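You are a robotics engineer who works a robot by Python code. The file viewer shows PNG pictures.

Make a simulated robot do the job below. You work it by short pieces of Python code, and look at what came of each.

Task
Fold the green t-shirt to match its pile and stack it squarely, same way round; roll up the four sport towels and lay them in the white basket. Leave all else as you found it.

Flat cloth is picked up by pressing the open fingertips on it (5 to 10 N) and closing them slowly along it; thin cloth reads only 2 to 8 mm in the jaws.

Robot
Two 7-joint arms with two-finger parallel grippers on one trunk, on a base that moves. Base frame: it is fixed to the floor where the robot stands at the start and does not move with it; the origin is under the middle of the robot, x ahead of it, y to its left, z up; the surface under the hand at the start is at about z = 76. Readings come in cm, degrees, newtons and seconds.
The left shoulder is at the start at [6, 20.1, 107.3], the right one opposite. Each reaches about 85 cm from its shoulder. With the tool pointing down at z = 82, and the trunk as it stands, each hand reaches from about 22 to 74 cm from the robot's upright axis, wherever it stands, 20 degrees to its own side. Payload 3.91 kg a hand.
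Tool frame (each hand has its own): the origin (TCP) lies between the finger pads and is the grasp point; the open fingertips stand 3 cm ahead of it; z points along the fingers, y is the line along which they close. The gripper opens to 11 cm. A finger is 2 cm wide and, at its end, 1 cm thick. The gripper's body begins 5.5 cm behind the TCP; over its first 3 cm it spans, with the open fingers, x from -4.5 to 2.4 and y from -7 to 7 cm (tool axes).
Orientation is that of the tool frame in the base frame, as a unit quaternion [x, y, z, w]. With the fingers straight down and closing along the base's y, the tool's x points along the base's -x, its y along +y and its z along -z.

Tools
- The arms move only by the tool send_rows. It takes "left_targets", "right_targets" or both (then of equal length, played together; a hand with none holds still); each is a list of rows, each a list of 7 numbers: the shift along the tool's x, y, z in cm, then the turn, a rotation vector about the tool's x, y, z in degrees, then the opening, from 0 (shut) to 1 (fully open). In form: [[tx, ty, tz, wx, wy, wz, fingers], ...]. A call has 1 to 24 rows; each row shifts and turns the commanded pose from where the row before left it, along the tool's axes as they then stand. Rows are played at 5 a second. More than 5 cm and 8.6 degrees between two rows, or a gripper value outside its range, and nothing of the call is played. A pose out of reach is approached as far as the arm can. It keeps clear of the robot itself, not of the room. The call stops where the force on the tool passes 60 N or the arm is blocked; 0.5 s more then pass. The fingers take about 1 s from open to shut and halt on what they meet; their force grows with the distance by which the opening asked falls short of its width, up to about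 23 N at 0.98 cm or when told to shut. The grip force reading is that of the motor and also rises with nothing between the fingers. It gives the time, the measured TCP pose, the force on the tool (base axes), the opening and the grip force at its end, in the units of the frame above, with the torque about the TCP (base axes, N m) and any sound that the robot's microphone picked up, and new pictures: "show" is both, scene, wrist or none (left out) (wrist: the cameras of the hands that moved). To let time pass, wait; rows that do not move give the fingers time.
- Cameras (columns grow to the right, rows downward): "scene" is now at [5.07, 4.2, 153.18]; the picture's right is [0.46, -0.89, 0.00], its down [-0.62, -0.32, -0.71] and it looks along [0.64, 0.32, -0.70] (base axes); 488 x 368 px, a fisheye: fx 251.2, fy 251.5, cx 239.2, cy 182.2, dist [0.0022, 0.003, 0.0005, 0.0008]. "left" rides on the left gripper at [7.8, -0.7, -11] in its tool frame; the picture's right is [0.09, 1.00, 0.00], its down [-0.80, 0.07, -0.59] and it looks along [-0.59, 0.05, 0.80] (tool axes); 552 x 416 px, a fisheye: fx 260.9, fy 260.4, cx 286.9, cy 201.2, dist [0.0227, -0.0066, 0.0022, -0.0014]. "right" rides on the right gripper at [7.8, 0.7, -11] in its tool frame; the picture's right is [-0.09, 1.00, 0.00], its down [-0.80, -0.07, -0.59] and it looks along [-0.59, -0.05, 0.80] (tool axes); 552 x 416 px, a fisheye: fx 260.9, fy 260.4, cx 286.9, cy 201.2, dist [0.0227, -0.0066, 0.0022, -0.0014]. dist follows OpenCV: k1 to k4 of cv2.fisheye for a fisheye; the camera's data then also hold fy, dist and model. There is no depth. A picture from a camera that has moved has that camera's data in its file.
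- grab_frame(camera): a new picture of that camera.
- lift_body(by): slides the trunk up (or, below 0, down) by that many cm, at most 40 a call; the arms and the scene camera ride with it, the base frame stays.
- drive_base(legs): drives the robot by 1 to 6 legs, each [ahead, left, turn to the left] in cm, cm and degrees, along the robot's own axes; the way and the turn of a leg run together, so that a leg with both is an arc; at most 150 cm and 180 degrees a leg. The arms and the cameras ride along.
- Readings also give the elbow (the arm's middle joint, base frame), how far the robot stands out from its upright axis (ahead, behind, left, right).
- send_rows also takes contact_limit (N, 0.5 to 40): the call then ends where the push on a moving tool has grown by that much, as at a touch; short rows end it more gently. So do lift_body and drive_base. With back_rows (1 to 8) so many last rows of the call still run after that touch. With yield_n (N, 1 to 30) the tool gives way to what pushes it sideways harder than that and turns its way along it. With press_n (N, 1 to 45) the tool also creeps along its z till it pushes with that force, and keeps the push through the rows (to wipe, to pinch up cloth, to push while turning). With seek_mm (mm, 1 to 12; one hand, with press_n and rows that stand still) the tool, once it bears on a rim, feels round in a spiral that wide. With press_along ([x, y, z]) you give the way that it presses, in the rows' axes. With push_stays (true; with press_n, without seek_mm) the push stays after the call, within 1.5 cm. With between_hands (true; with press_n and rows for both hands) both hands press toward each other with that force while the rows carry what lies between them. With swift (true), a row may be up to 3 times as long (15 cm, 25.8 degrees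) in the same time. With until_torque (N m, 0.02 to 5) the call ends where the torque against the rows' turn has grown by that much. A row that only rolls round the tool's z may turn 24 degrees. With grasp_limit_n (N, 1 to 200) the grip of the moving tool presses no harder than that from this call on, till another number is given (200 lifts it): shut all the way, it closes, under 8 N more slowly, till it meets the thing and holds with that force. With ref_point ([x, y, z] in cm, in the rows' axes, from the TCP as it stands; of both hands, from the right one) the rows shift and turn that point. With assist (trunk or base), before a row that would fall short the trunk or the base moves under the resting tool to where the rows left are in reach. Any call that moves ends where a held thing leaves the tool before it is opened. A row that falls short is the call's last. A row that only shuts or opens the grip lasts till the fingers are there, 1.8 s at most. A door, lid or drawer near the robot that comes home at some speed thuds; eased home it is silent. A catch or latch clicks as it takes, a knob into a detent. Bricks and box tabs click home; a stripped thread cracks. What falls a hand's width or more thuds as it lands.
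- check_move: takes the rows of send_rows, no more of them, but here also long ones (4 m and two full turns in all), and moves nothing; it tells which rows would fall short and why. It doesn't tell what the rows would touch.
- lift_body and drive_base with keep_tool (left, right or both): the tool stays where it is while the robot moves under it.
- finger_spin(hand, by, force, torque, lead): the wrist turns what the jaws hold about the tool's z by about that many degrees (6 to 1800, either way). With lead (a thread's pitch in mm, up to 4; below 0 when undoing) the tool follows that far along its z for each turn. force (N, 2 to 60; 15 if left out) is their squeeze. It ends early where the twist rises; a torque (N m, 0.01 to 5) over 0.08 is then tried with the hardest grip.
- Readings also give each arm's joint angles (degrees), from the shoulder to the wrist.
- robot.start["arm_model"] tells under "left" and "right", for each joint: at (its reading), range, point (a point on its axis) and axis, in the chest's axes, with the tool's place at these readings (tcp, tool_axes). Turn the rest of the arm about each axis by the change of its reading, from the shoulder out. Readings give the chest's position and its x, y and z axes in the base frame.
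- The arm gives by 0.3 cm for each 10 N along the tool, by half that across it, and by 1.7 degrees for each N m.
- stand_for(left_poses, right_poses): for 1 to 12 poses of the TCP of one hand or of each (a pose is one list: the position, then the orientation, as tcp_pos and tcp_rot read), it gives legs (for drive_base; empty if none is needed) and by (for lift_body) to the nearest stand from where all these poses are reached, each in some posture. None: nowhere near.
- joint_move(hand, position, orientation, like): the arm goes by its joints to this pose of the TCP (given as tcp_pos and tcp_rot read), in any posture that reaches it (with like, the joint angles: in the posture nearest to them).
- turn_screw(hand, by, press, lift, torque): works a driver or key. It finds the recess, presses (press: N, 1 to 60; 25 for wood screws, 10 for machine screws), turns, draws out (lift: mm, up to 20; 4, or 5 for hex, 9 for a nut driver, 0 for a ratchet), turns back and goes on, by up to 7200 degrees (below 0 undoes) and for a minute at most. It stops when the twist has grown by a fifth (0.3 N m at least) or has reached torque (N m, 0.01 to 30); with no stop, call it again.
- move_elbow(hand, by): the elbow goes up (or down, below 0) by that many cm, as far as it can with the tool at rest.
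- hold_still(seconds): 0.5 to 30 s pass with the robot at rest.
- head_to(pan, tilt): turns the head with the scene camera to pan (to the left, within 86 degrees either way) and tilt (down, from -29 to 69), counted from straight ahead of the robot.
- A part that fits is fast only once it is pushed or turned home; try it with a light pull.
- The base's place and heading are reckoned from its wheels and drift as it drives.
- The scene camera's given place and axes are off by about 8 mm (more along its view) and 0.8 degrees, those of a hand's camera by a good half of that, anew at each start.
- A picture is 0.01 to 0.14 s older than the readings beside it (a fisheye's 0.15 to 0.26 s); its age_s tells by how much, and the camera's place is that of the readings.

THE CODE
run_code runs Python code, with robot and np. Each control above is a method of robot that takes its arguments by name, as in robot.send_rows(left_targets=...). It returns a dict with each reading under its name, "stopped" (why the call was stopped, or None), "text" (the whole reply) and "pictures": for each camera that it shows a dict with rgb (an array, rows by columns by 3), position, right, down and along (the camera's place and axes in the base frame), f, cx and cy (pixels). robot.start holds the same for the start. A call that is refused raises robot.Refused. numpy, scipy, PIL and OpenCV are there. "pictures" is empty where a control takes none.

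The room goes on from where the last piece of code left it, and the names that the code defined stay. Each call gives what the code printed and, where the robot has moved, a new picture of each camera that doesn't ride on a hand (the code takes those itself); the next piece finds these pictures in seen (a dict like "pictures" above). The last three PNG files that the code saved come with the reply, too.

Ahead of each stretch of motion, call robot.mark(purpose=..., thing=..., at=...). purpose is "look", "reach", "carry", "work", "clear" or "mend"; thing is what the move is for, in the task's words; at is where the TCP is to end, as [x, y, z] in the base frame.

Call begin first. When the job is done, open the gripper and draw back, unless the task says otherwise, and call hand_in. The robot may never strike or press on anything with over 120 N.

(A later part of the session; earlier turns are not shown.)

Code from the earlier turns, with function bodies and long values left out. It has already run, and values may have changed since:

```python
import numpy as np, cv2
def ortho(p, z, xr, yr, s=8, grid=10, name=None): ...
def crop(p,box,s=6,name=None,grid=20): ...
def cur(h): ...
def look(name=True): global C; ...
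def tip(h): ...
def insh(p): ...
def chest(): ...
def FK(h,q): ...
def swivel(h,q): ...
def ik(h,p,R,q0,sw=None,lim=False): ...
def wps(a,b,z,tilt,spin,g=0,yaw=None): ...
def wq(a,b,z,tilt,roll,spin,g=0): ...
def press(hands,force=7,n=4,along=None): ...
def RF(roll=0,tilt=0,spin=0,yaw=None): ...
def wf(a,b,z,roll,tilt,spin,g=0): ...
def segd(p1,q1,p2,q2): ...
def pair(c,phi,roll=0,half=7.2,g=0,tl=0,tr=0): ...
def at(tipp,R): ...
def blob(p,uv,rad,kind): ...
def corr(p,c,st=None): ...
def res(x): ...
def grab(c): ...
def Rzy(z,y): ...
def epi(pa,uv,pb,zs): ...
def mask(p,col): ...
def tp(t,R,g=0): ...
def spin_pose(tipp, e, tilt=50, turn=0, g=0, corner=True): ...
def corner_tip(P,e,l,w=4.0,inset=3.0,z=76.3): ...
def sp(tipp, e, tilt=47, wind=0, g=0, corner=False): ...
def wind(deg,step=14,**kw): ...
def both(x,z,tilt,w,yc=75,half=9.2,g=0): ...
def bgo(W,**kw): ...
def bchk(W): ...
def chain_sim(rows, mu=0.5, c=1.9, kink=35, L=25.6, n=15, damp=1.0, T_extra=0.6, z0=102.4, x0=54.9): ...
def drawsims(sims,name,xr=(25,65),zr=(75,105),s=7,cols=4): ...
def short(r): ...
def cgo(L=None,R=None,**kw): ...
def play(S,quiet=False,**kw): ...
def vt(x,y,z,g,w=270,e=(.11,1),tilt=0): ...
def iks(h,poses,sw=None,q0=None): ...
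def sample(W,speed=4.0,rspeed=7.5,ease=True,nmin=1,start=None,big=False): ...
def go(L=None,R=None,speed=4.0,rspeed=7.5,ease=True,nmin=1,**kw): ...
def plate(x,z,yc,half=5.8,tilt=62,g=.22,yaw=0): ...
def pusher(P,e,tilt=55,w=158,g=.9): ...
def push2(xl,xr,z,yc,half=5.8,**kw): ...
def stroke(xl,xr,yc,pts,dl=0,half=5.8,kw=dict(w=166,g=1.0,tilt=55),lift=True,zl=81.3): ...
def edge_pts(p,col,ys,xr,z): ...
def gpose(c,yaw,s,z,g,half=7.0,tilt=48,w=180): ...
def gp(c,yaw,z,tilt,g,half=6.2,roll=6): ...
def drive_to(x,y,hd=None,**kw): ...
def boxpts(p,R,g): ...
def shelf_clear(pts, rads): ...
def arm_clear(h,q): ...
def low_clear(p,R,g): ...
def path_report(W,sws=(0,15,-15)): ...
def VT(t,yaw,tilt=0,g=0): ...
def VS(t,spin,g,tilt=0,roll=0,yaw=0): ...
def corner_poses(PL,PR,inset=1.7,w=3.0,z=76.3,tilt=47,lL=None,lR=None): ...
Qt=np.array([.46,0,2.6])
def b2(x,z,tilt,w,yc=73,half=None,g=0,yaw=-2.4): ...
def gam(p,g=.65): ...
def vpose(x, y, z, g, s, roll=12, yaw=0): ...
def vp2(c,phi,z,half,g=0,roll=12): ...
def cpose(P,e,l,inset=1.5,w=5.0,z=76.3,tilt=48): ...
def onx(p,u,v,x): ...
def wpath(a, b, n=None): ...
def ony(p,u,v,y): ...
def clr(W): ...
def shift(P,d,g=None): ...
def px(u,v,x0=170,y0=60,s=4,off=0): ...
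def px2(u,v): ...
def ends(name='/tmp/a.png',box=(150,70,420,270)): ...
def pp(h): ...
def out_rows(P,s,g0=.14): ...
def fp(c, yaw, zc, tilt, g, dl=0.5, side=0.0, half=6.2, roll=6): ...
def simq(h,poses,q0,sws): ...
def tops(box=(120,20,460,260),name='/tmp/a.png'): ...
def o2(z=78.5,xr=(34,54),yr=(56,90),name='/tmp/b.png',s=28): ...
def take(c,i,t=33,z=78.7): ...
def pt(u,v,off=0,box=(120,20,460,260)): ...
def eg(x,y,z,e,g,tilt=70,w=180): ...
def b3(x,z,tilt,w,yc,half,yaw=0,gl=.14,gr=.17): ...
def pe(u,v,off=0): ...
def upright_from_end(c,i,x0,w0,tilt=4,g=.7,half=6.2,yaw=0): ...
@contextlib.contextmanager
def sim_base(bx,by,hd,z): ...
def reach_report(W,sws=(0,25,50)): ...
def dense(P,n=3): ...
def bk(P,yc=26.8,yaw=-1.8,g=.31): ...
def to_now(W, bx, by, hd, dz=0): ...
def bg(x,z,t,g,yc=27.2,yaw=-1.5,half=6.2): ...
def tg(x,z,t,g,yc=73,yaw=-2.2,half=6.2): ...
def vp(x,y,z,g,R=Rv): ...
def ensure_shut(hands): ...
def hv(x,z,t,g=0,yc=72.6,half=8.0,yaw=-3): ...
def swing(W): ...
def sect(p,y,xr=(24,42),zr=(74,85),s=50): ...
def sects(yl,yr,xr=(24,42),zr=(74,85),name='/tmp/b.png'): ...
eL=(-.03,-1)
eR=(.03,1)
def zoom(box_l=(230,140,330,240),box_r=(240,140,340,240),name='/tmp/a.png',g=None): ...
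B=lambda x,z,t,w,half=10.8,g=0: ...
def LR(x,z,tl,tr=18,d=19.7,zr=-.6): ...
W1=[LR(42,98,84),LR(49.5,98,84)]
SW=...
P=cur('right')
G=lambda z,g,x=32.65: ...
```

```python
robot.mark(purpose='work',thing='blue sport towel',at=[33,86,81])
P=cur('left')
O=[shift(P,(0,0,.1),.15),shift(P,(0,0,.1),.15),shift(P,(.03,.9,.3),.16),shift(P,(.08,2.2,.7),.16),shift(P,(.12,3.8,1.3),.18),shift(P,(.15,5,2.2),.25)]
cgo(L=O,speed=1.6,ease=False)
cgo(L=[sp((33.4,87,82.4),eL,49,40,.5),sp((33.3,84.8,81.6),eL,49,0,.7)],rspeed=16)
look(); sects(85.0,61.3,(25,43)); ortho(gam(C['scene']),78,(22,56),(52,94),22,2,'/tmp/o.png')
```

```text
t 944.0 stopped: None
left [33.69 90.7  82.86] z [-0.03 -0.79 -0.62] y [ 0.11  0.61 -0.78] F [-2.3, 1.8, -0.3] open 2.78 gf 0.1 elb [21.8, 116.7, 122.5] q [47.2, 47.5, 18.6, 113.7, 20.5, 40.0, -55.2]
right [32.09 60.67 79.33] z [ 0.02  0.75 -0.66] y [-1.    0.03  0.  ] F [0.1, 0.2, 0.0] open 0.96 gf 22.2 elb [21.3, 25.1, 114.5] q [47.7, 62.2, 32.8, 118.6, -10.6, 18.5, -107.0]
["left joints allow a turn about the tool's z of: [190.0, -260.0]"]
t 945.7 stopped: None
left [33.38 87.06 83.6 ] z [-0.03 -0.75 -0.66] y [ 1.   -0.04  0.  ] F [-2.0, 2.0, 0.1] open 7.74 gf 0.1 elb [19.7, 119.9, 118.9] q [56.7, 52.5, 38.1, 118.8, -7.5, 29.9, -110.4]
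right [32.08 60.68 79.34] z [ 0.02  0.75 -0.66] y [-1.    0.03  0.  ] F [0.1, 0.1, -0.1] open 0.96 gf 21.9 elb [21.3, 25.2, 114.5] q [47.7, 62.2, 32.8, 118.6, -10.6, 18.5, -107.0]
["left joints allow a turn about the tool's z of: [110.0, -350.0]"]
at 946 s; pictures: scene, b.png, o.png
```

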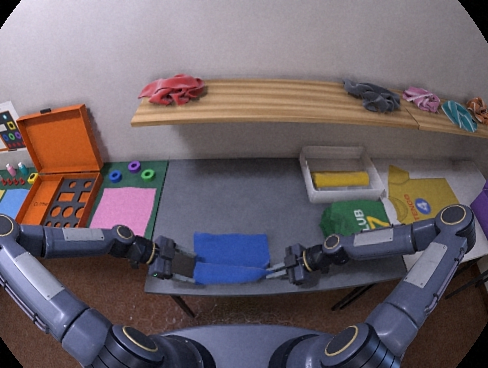

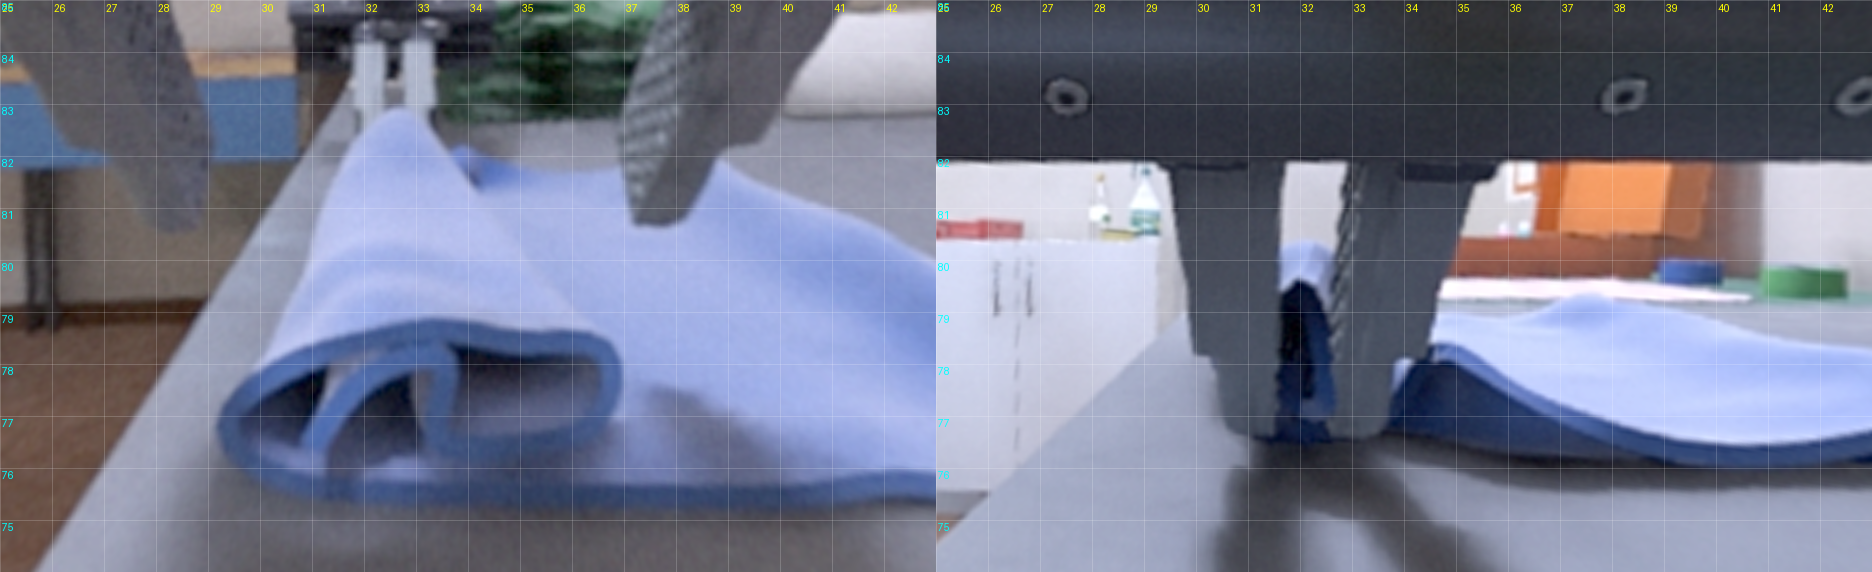

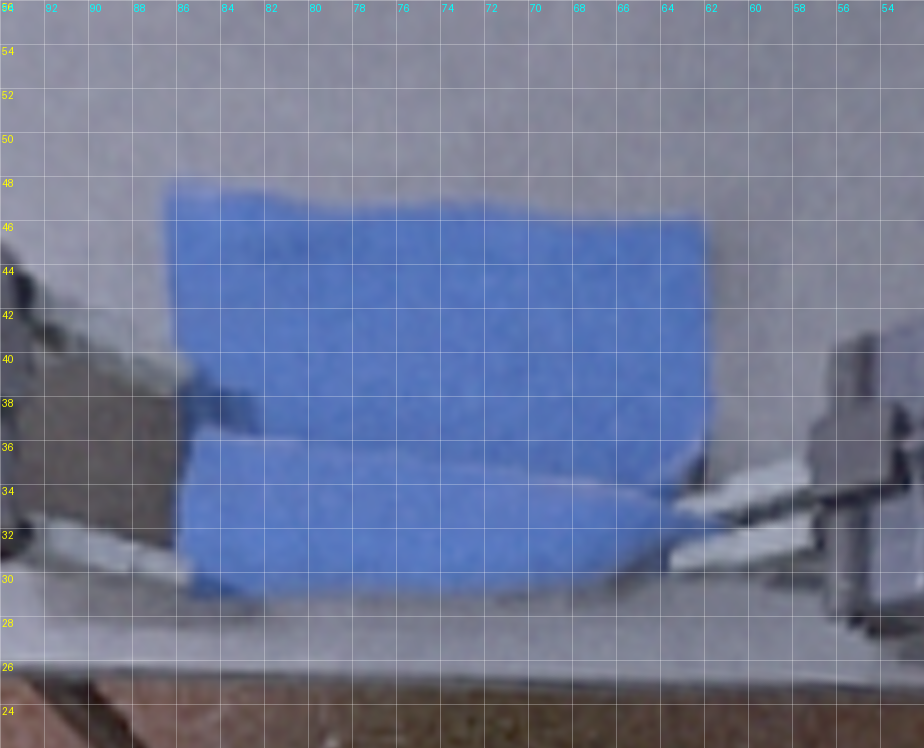

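```python
G=lambda z,g,x=33.8: sp((x,83.7,z),eL,49,0,g)
cgo(L=[sp((33.8,84.2,80.2),eL,49,0,.62),G(78.8,.61),G(77.4,.61)],speed=1.5)
play({'left':[G(77.4,g,x) for g,x in ((.49,33.4),(.37,33.1),(.25,32.9),(.12,32.8),(0,32.8),(0,32.8),(0,32.8))]})
look(); sects(85.3,61.3,(25,43)); ortho(gam(C['scene']),78,(22,56),(52,94),22,2,'/tmp/o.png')
for h in ('left','right'):
    p,R,g=cur(h); print(h,p+R.apply(Qt))
```

```text
t 946.9 stopped: None
left [33.93 85.95 79.37] z [-0.02 -0.76 -0.65] y [ 1.   -0.03 -0.  ] F [-2.1, 1.6, 0.8] open 6.72 gf 0.1 elb [22.0, 119.8, 114.9] q [54.4, 60.1, 34.3, 115.4, -10.1, 25.8, -111.2]
right [32.08 60.68 79.34] z [ 0.02  0.75 -0.66] y [-1.    0.03  0.  ] F [0.1, 0.2, -0.1] open 0.96 gf 21.3 elb [21.3, 25.1, 114.5] q [47.7, 62.2, 32.8, 118.6, -10.6, 18.5, -107.0]
["left joints allow a turn about the tool's z of: [110.0, -350.0]"]
t 950.0 stopped: None
left [32.82 85.96 79.38] z [-0.02 -0.75 -0.66] y [ 1.   -0.03  0.  ] F [-2.8, 1.3, 1.9] open 1.18 gf 22.1 elb [21.6, 120.0, 115.1] q [55.2, 59.6, 34.0, 117.4, -10.8, 24.5, -111.5]
right [32.08 60.68 79.33] z [ 0.02  0.75 -0.66] y [-1.    0.03  0.  ] F [0.1, 0.4, -0.1] open 0.96 gf 21.8 elb [21.3, 25.2, 114.5] q [47.7, 62.2, 32.8, 118.6, -10.6, 18.5, -107.0]
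["left joints allow a turn about the tool's z of: [110.0, -350.0]"]
left [32.77 84.3  77.33]
right [32.13 62.34 77.28]
at 950 s; pictures: scene, b.png, o.png
```

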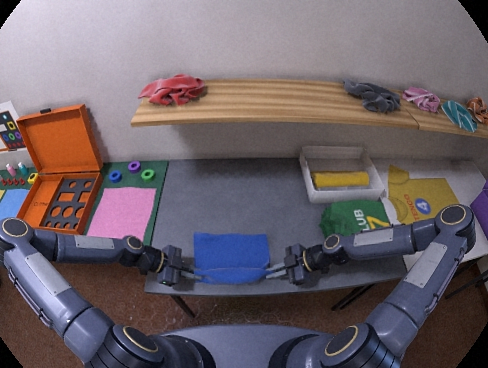

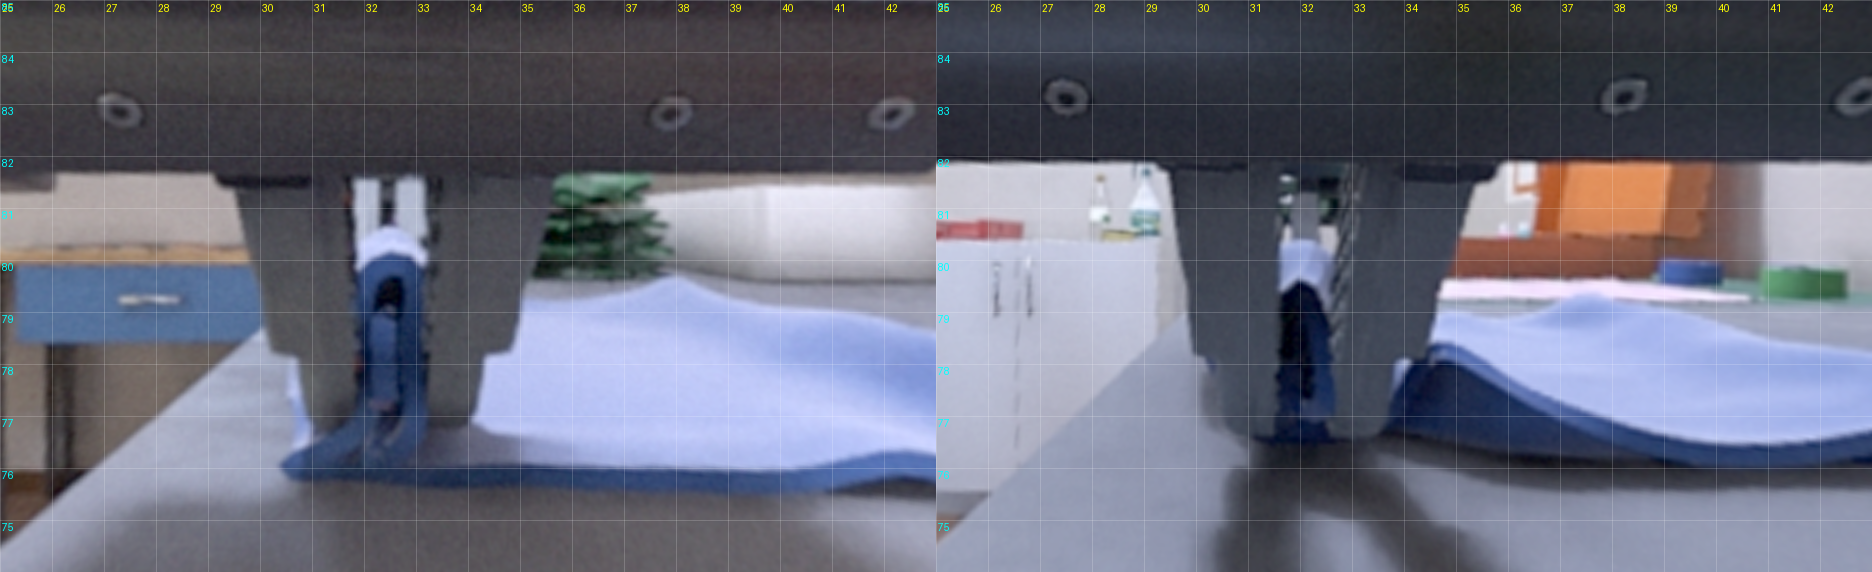

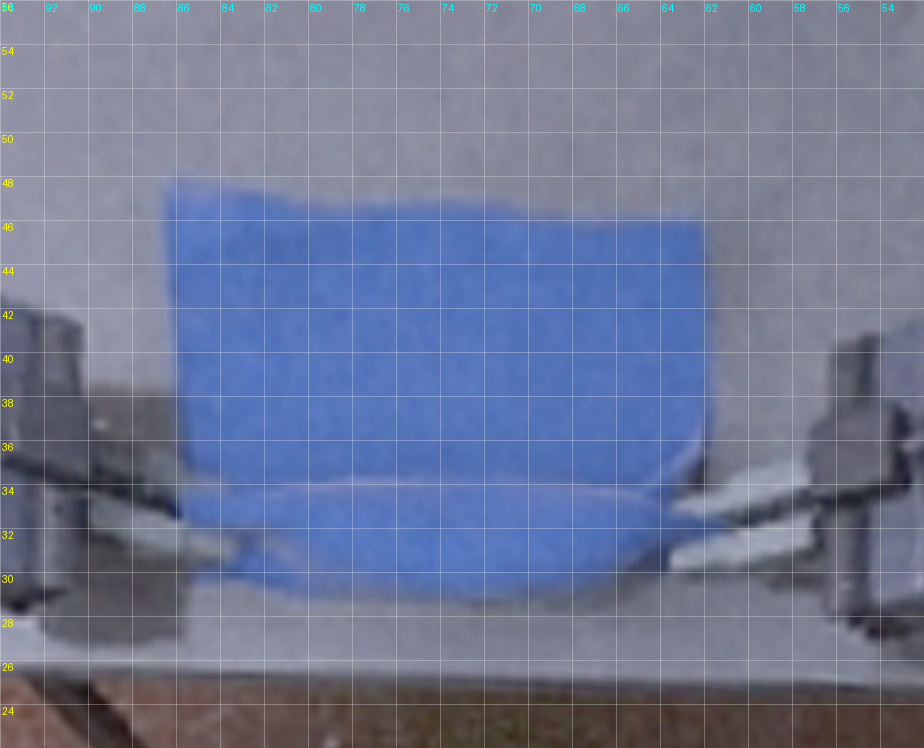

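```python
robot.mark(purpose='work',thing='blue sport towel',at=[40,86,97])
YC=73.3;YW=-1.9
B=lambda x,z,t,w,half=10.6,g=0: b2(x,z,t,w,YC,half,g,YW)
bgo([B(32.7,80,52,0,10.95),B(34,87,65,0,10.8),B(36.5,97,82,0,10.6)])
look(); ends('/tmp/a.png',(100,20,460,290)); crop(gam(C['scene']),(150,170,330,310),6,'/tmp/b.png',0)
```

```text
t 951.7 stopped: None
left [36.91 86.26 97.94] z [-0.03 -0.99 -0.15] y [ 1.   -0.04  0.  ] F [-3.6, -1.8, -0.5] open 1.12 gf 21.1 elb [14.9, 123.5, 114.2] q [70.2, 58.9, 60.7, 110.8, 11.6, 54.9, -115.0]
right [36.03 60.35 97.96] z [ 0.03  0.99 -0.14] y [-1.    0.03 -0.  ] F [-0.3, 4.7, -1.2] open 0.93 gf 21.7 elb [13.5, 20.6, 111.9] q [65.6, 63.5, 62.8, 113.5, 8.3, 46.7, -110.9]
["left joints allow a turn about the tool's z of: [120.0, -330.0]", "right joints allow a turn about the tool's z of: [330.0, -120.0]"]
at 952 s; pictures: scene, a.png, b.png
```

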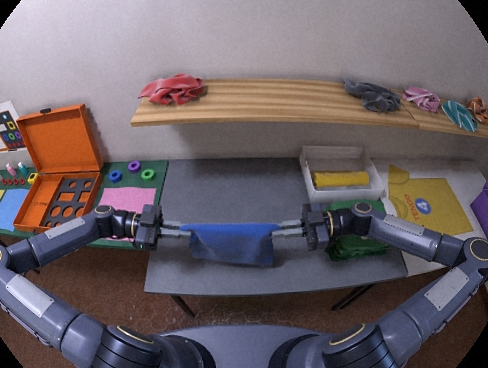

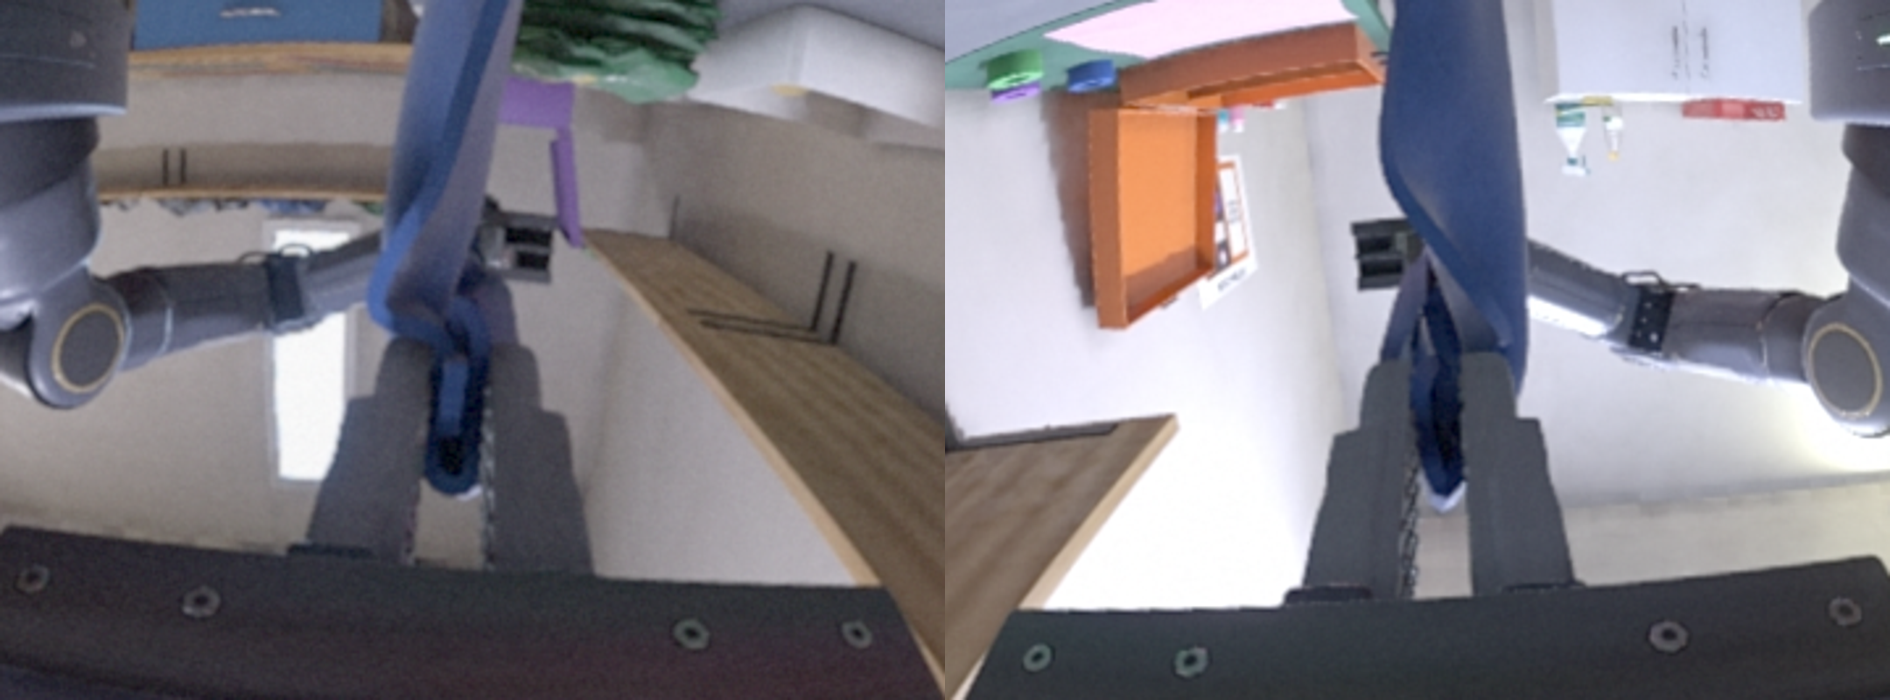

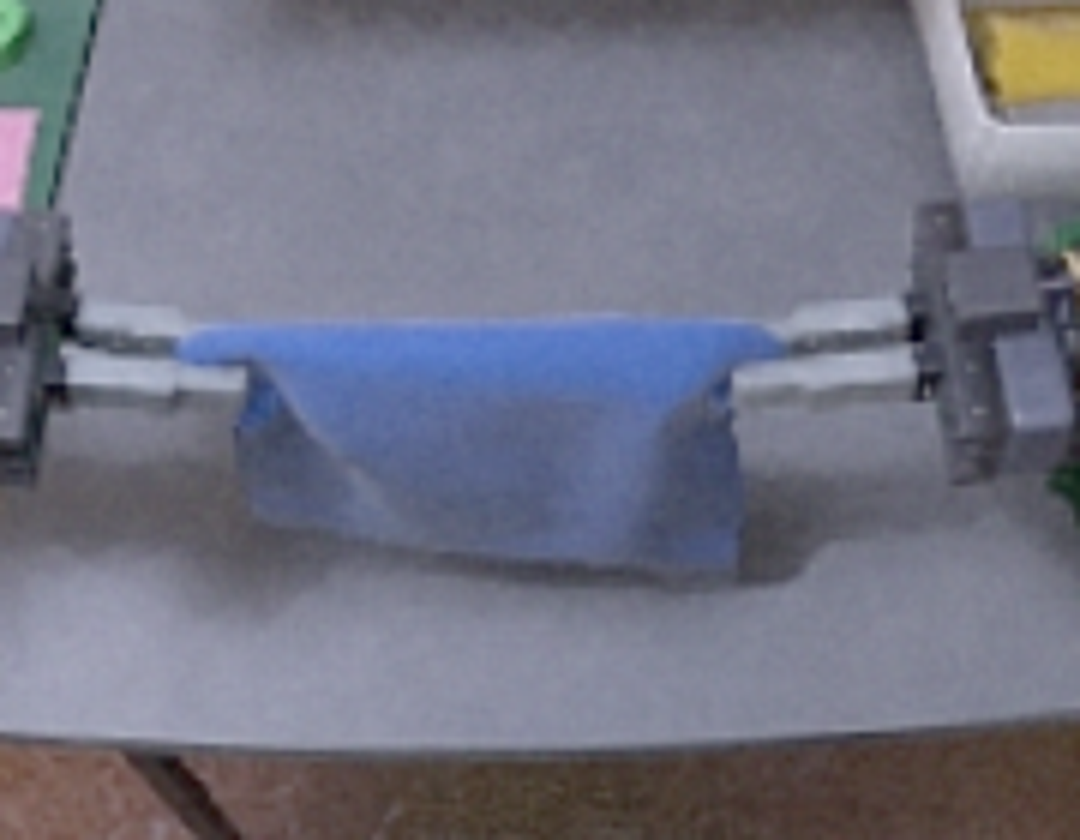

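```python
bgo([B(37.5,97,83,48,10.5),B(38.5,97,84,95,10.45),B(39.5,97,85,142,10.5),B(40.5,97,86,190,10.55)],rspeed=14)
look(); ends('/tmp/a.png',(100,20,460,290)); crop(gam(C['scene']),(150,170,330,310),6,'/tmp/b.png',0)
```

```text
t 955.8 stopped: None
left [40.86 86.46 96.75] z [-0.03 -1.   -0.06] y [-0.99  0.02  0.17] F [-4.1, -2.8, -0.2] open 0.99 gf 17.7 elb [24.3, 113.9, 123.4] q [38.3, 47.5, 16.2, 101.6, 48.3, 75.1, 44.3]
right [39.94 60.23 96.76] z [ 0.04  1.   -0.06] y [ 0.98 -0.05 -0.17] F [-0.3, 5.3, -1.0] open 0.9 gf 21.2 elb [22.5, 30.0, 122.8] q [34.7, 49.5, 19.8, 104.6, 51.0, 67.6, 43.4]
["left joints allow a turn about the tool's z of: [300.0, -140.0]", "right joints allow a turn about the tool's z of: [140.0, -300.0]"]
at 958 s; pictures: scene, a.png, b.png
```

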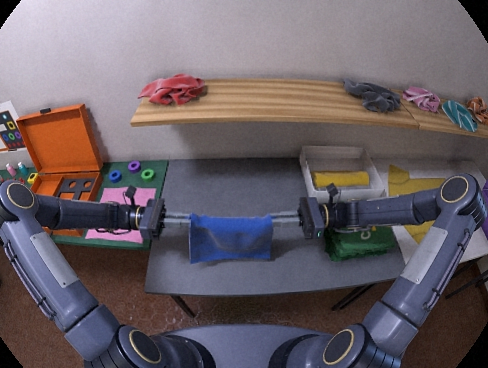

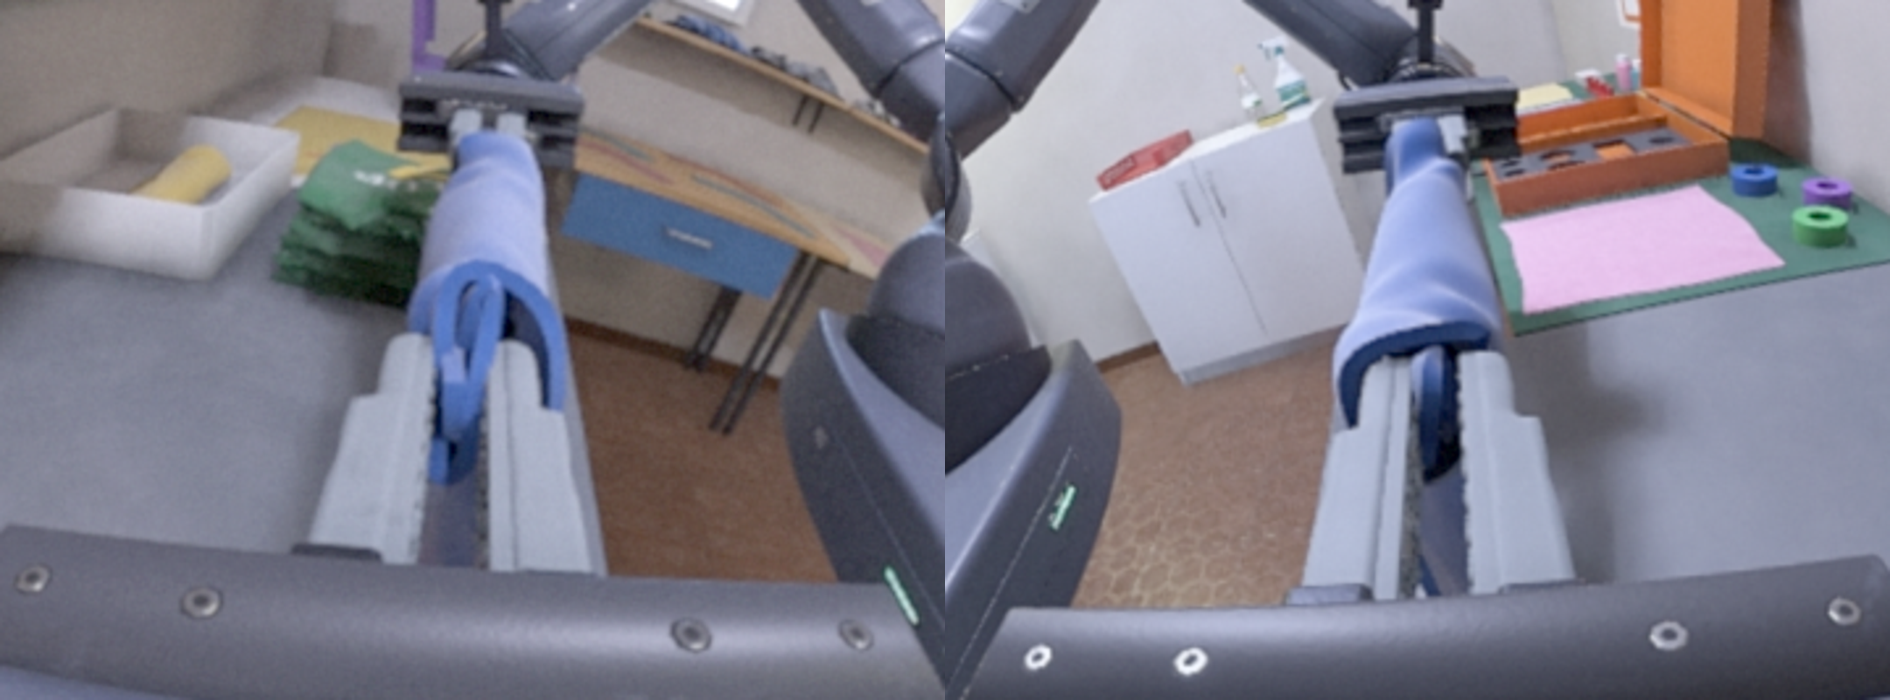

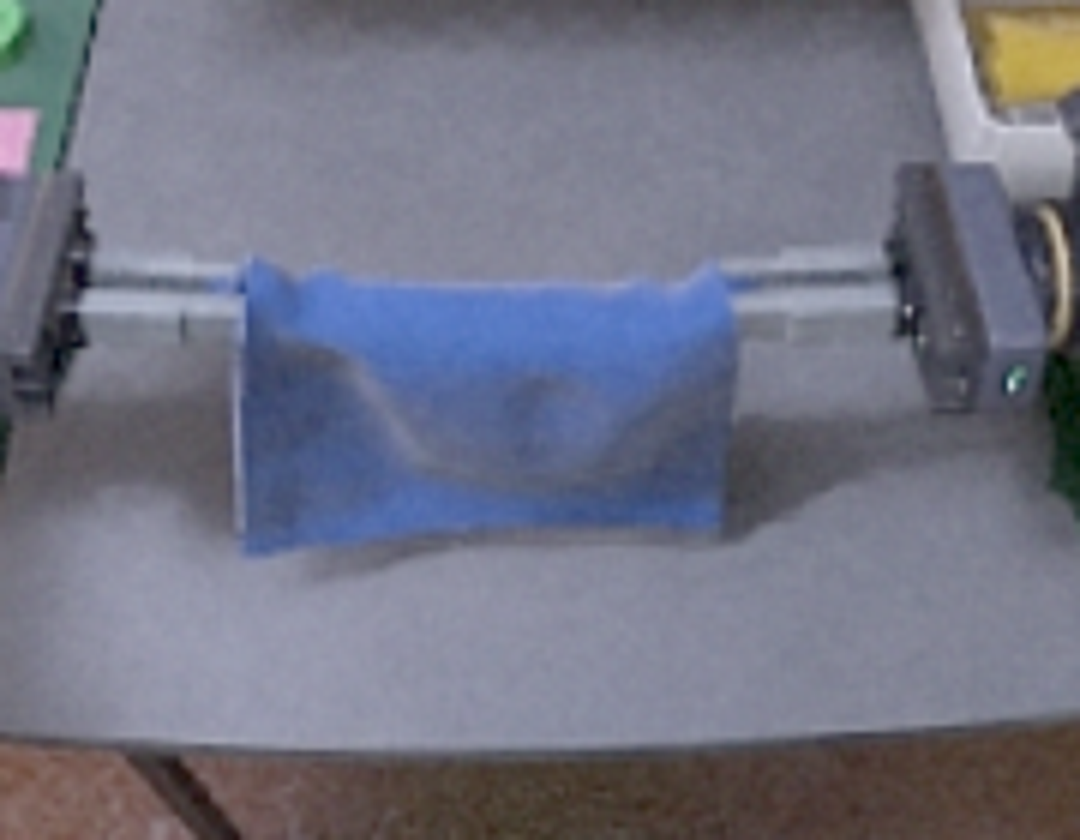

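```python
bgo([B(43,96.5,86,230,10.45),B(45.5,96,86,271,10.4),B(48,95.5,86,312,10.4)],rspeed=14)
look(); ends('/tmp/a.png',(100,20,460,290)); crop(gam(C['scene']),(150,150,330,290),6,'/tmp/b.png',10)
```

```text
t 960.7 stopped: None
left [48.12 86.39 95.79] z [-0.03 -1.   -0.08] y [ 0.67 -0.08  0.74] F [-3.9, 1.1, -0.4] open 0.99 gf 17.6 elb [30.1, 107.1, 122.7] q [20.3, 53.9, -3.9, 85.1, 60.0, 87.0, 168.5]
right [47.26 60.13 95.74] z [ 0.03  1.   -0.08] y [-0.67 -0.04 -0.74] F [-0.6, 1.7, -1.2] open 0.9 gf 19.9 elb [28.2, 37.0, 122.7] q [16.5, 55.0, -0.2, 87.9, 62.0, 80.4, 167.9]
["left joints allow a turn about the tool's z of: [360.0, 0.0]", "right joints allow a turn about the tool's z of: [0.0, -360.0]"]
at 962 s; pictures: scene, a.png, b.png
```

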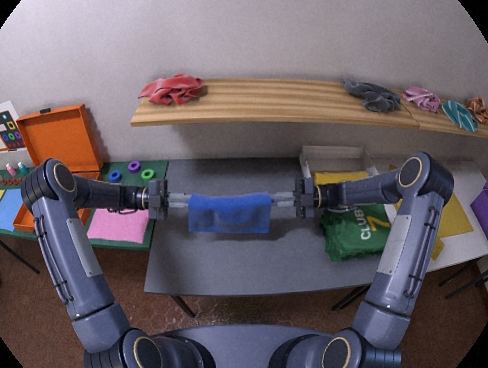

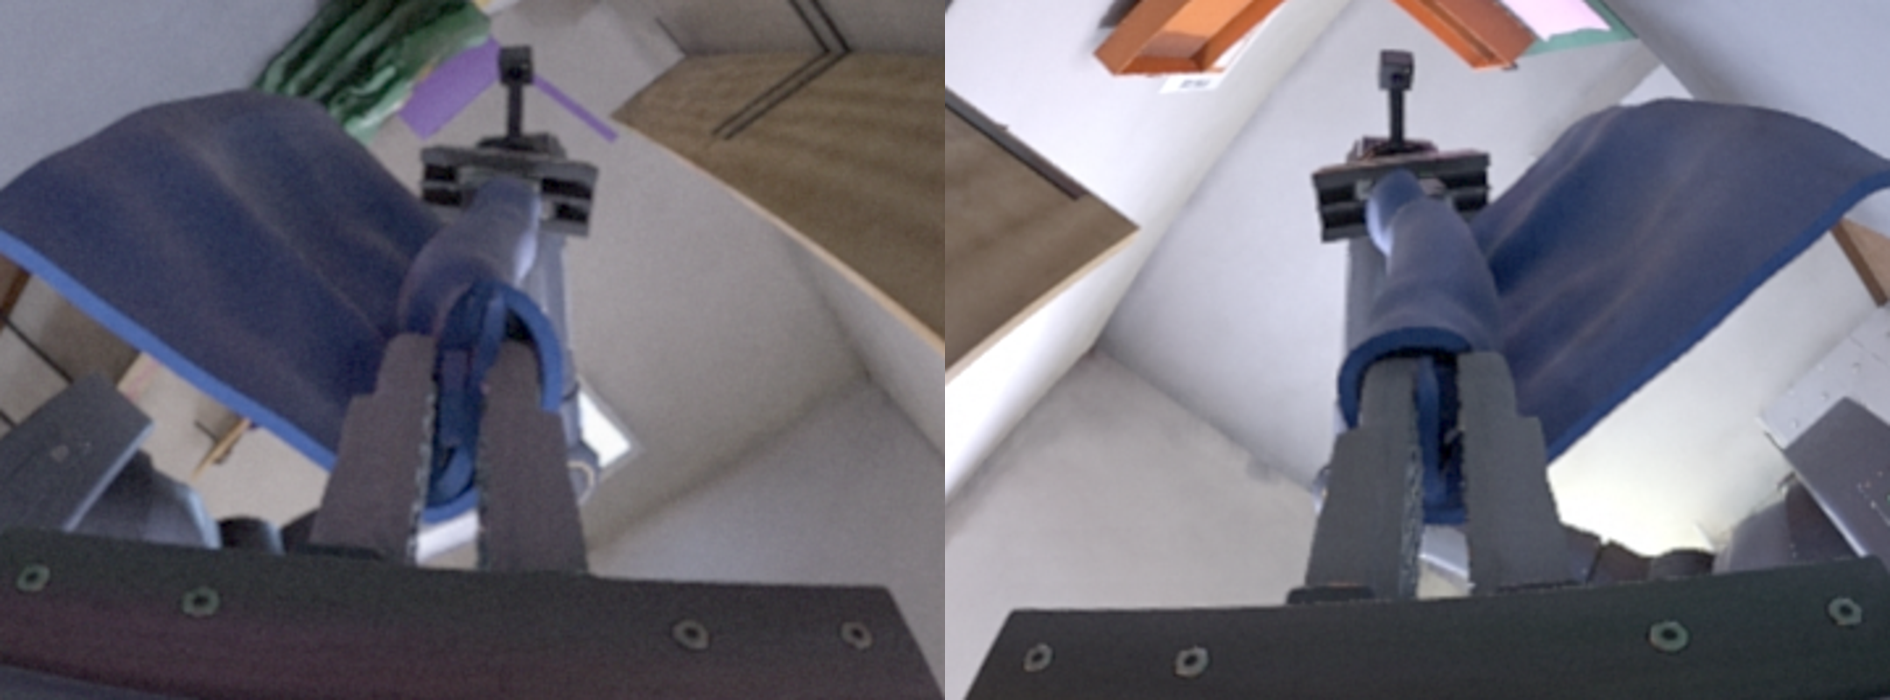

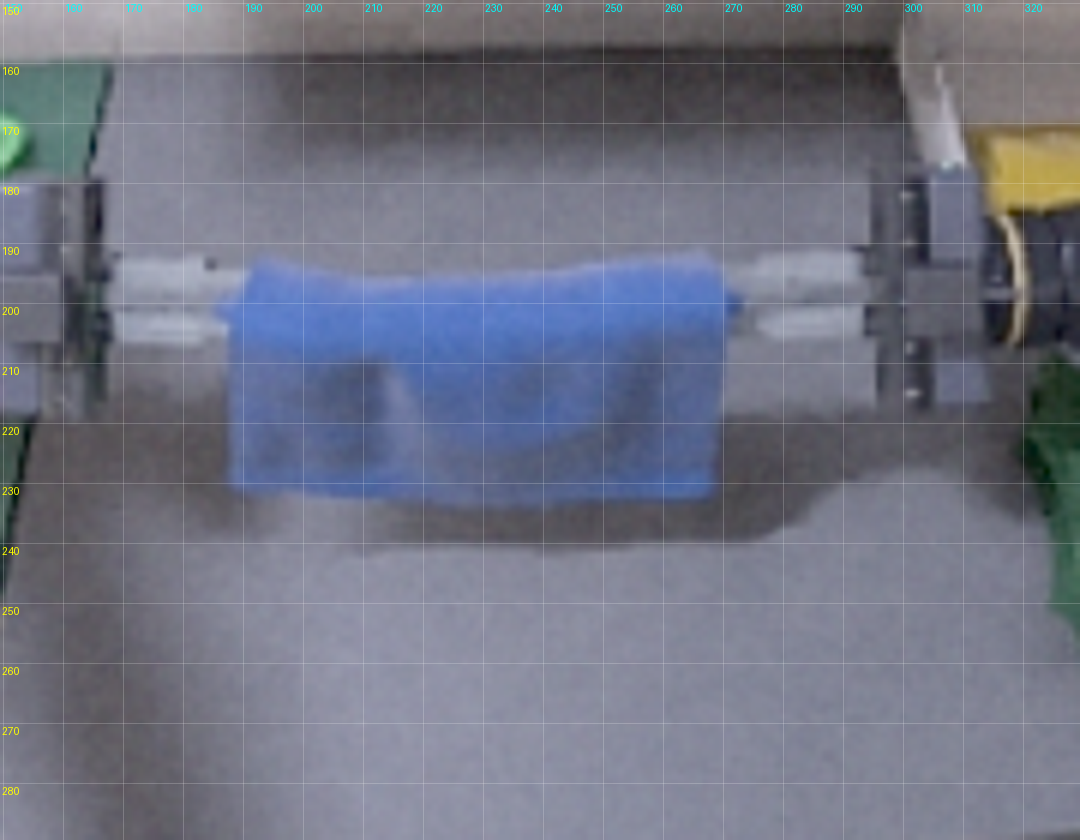

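```python
print(onx(C['scene'],228,232.5,45.3))
SW=[B(47,93,84,315,10.4),B(44.2,89.3,79,319,10.4),B(40.8,85.9,73,324,10.45),B(37.6,83,66,330,10.5),B(35,80.8,60,336,10.55),B(33.4,79.3,54,341,10.6),B(32.8,78.5,50,345,10.6)]
print(bchk(SW)['text']); clr(SW[-3:]); swing(SW)
look(); sects(84.8,61.8,(25,43)); ortho(gam(C['scene']),78,(22,56),(52,94),22,2,'/tmp/o.png')
```

```text
[45.3  74.62 81.01]
every row is in reach
every row is in reach
[77.9, 77.9] [29.2, 28.9]
[77.9, 77.9] [30.8, 30.5]
[78.1, 78.1] [31.4, 31.1]
t 964.6 stopped: None
left [33.06 85.67 80.54] z [-0.03 -0.77 -0.64] y [ 0.96 -0.2   0.2 ] F [-1.9, 1.5, 0.9] open 0.96 gf 18.1 elb [30.7, 102.9, 124.8] q [10.4, 52.7, -18.3, 117.4, 64.1, 48.0, 172.0]
right [32.14 61.05 80.64] z [ 0.02  0.77 -0.64] y [-0.97 -0.13 -0.19] F [0.5, 0.3, 0.1] open 0.83 gf 19.1 elb [29.0, 41.1, 124.7] q [7.1, 54.0, -13.0, 119.6, 70.1, 42.1, 171.6]
["left joints allow a turn about the tool's z of: [360.0, 0.0]", "right joints allow a turn about the tool's z of: [0.0, -360.0]"]
at 965 s; pictures: scene, b.png, o.png
```

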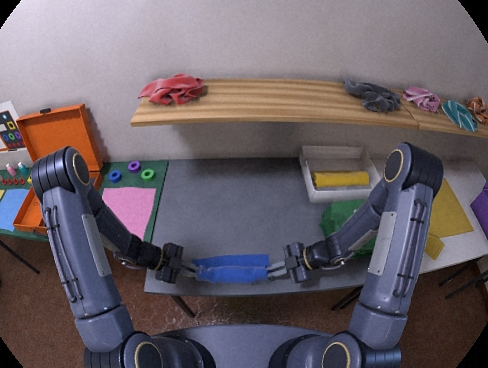

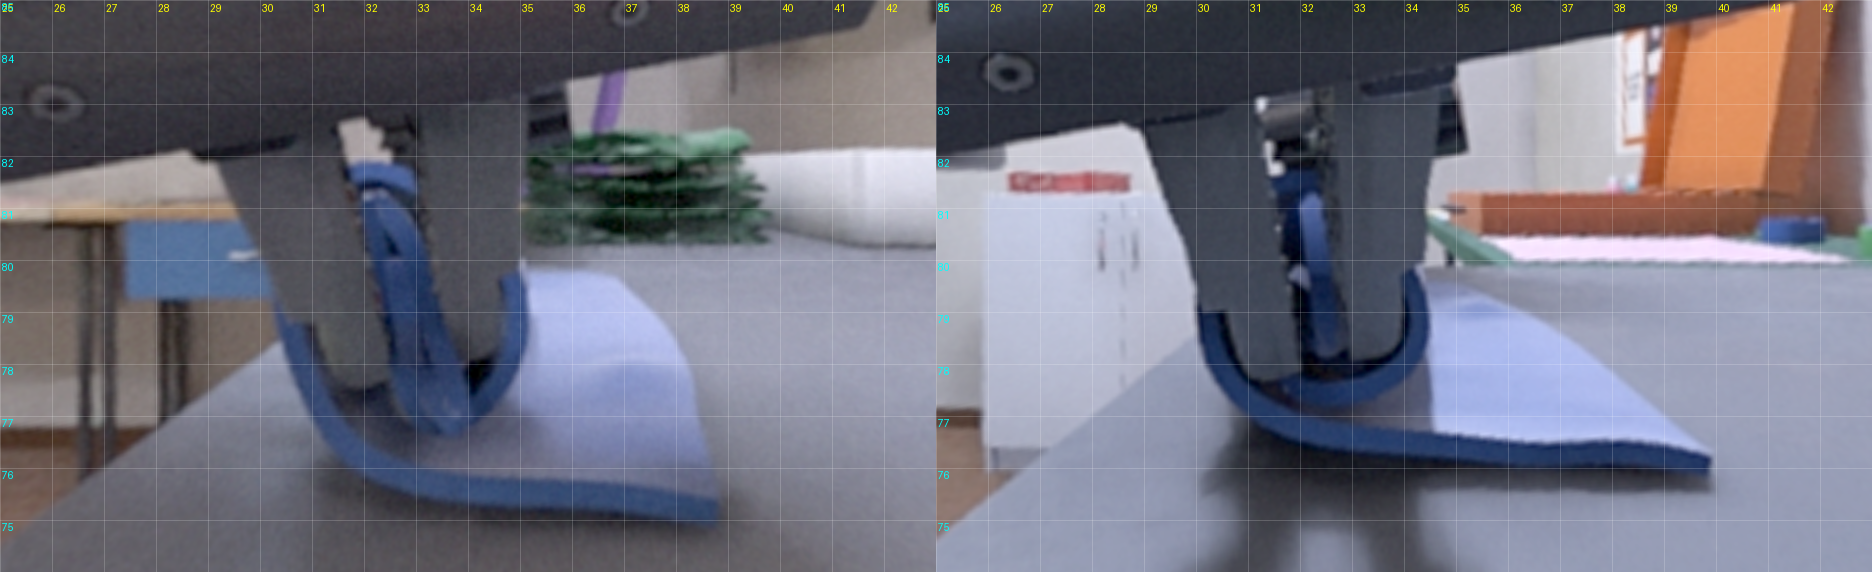

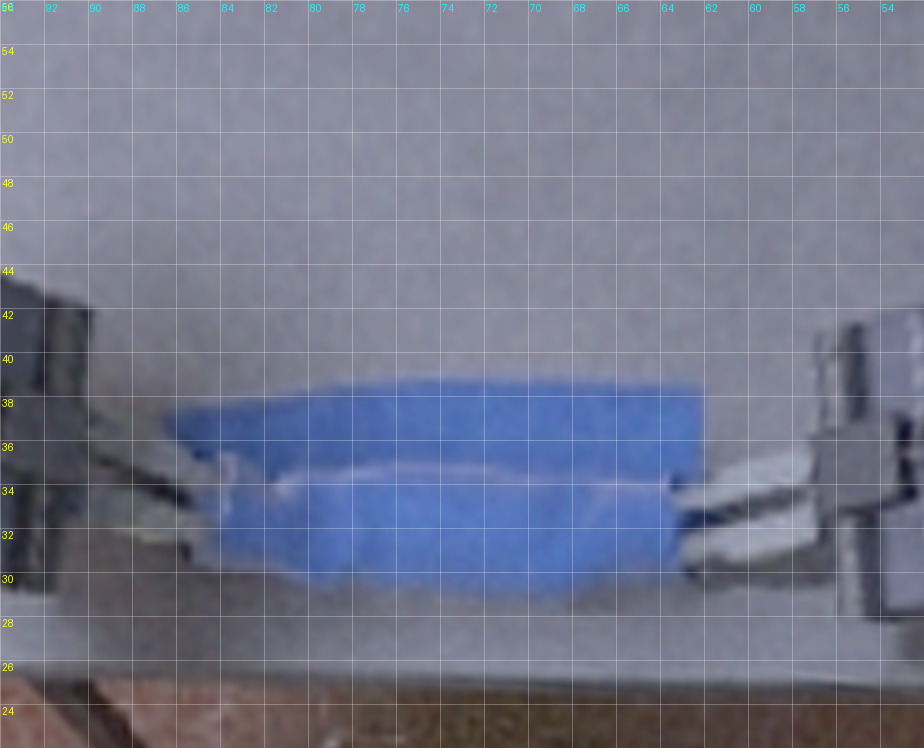

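```python
robot.mark(purpose='work',thing='blue sport towel',at=[33,87,82])
P=cur('left')
cgo(L=out_rows(P,1,.15),speed=1.6,ease=False)
cgo(L=[sp((33.1,89.3,82.3),eL,52,265,.5),eg(33,87,81.6,eL,.76,58)],rspeed=18)
look(); sects(85.0,61.8,(25,43)); ortho(gam(C['scene']),78,(22,56),(52,94),22,2,'/tmp/o.png'); ends('/tmp/a.png',(100,20,460,290))
```

```text
t 965.8 stopped: None
left [33.25 91.23 82.98] z [-0.03 -0.77 -0.64] y [ 0.96 -0.2   0.2 ] F [-2.4, 1.8, -0.4] open 3.3 gf 0.0 elb [29.9, 101.5, 126.7] q [6.3, 49.8, -32.8, 115.3, 60.7, 60.8, 172.2]
right [32.21 61.07 80.62] z [ 0.02  0.77 -0.64] y [-0.97 -0.13 -0.19] F [0.3, 0.1, 0.1] open 0.83 gf 19.5 elb [29.0, 41.1, 124.7] q [6.9, 54.0, -13.1, 119.4, 70.1, 42.1, 171.8]
["left joints allow a turn about the tool's z of: [360.0, 0.0]"]
t 968.5 stopped: None
left [33.07 89.57 83.16] z [-0.03 -0.85 -0.53] y [-1.    0.03 -0.  ] F [-2.5, 2.3, 0.2] open 8.38 gf 0.0 elb [25.2, 112.7, 123.6] q [34.7, 47.7, 1.3, 114.0, 41.5, 49.4, 20.2]
right [32.2  61.1  80.63] z [ 0.02  0.77 -0.64] y [-0.97 -0.13 -0.19] F [0.2, 0.1, -0.1] open 0.83 gf 18.9 elb [29.0, 41.1, 124.7] q [6.9, 54.0, -13.1, 119.4, 70.1, 42.2, 171.8]
["left joints allow a turn about the tool's z of: [280.0, -170.0]"]
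at 968 s; pictures: scene, b.png, o.png, a.png
```

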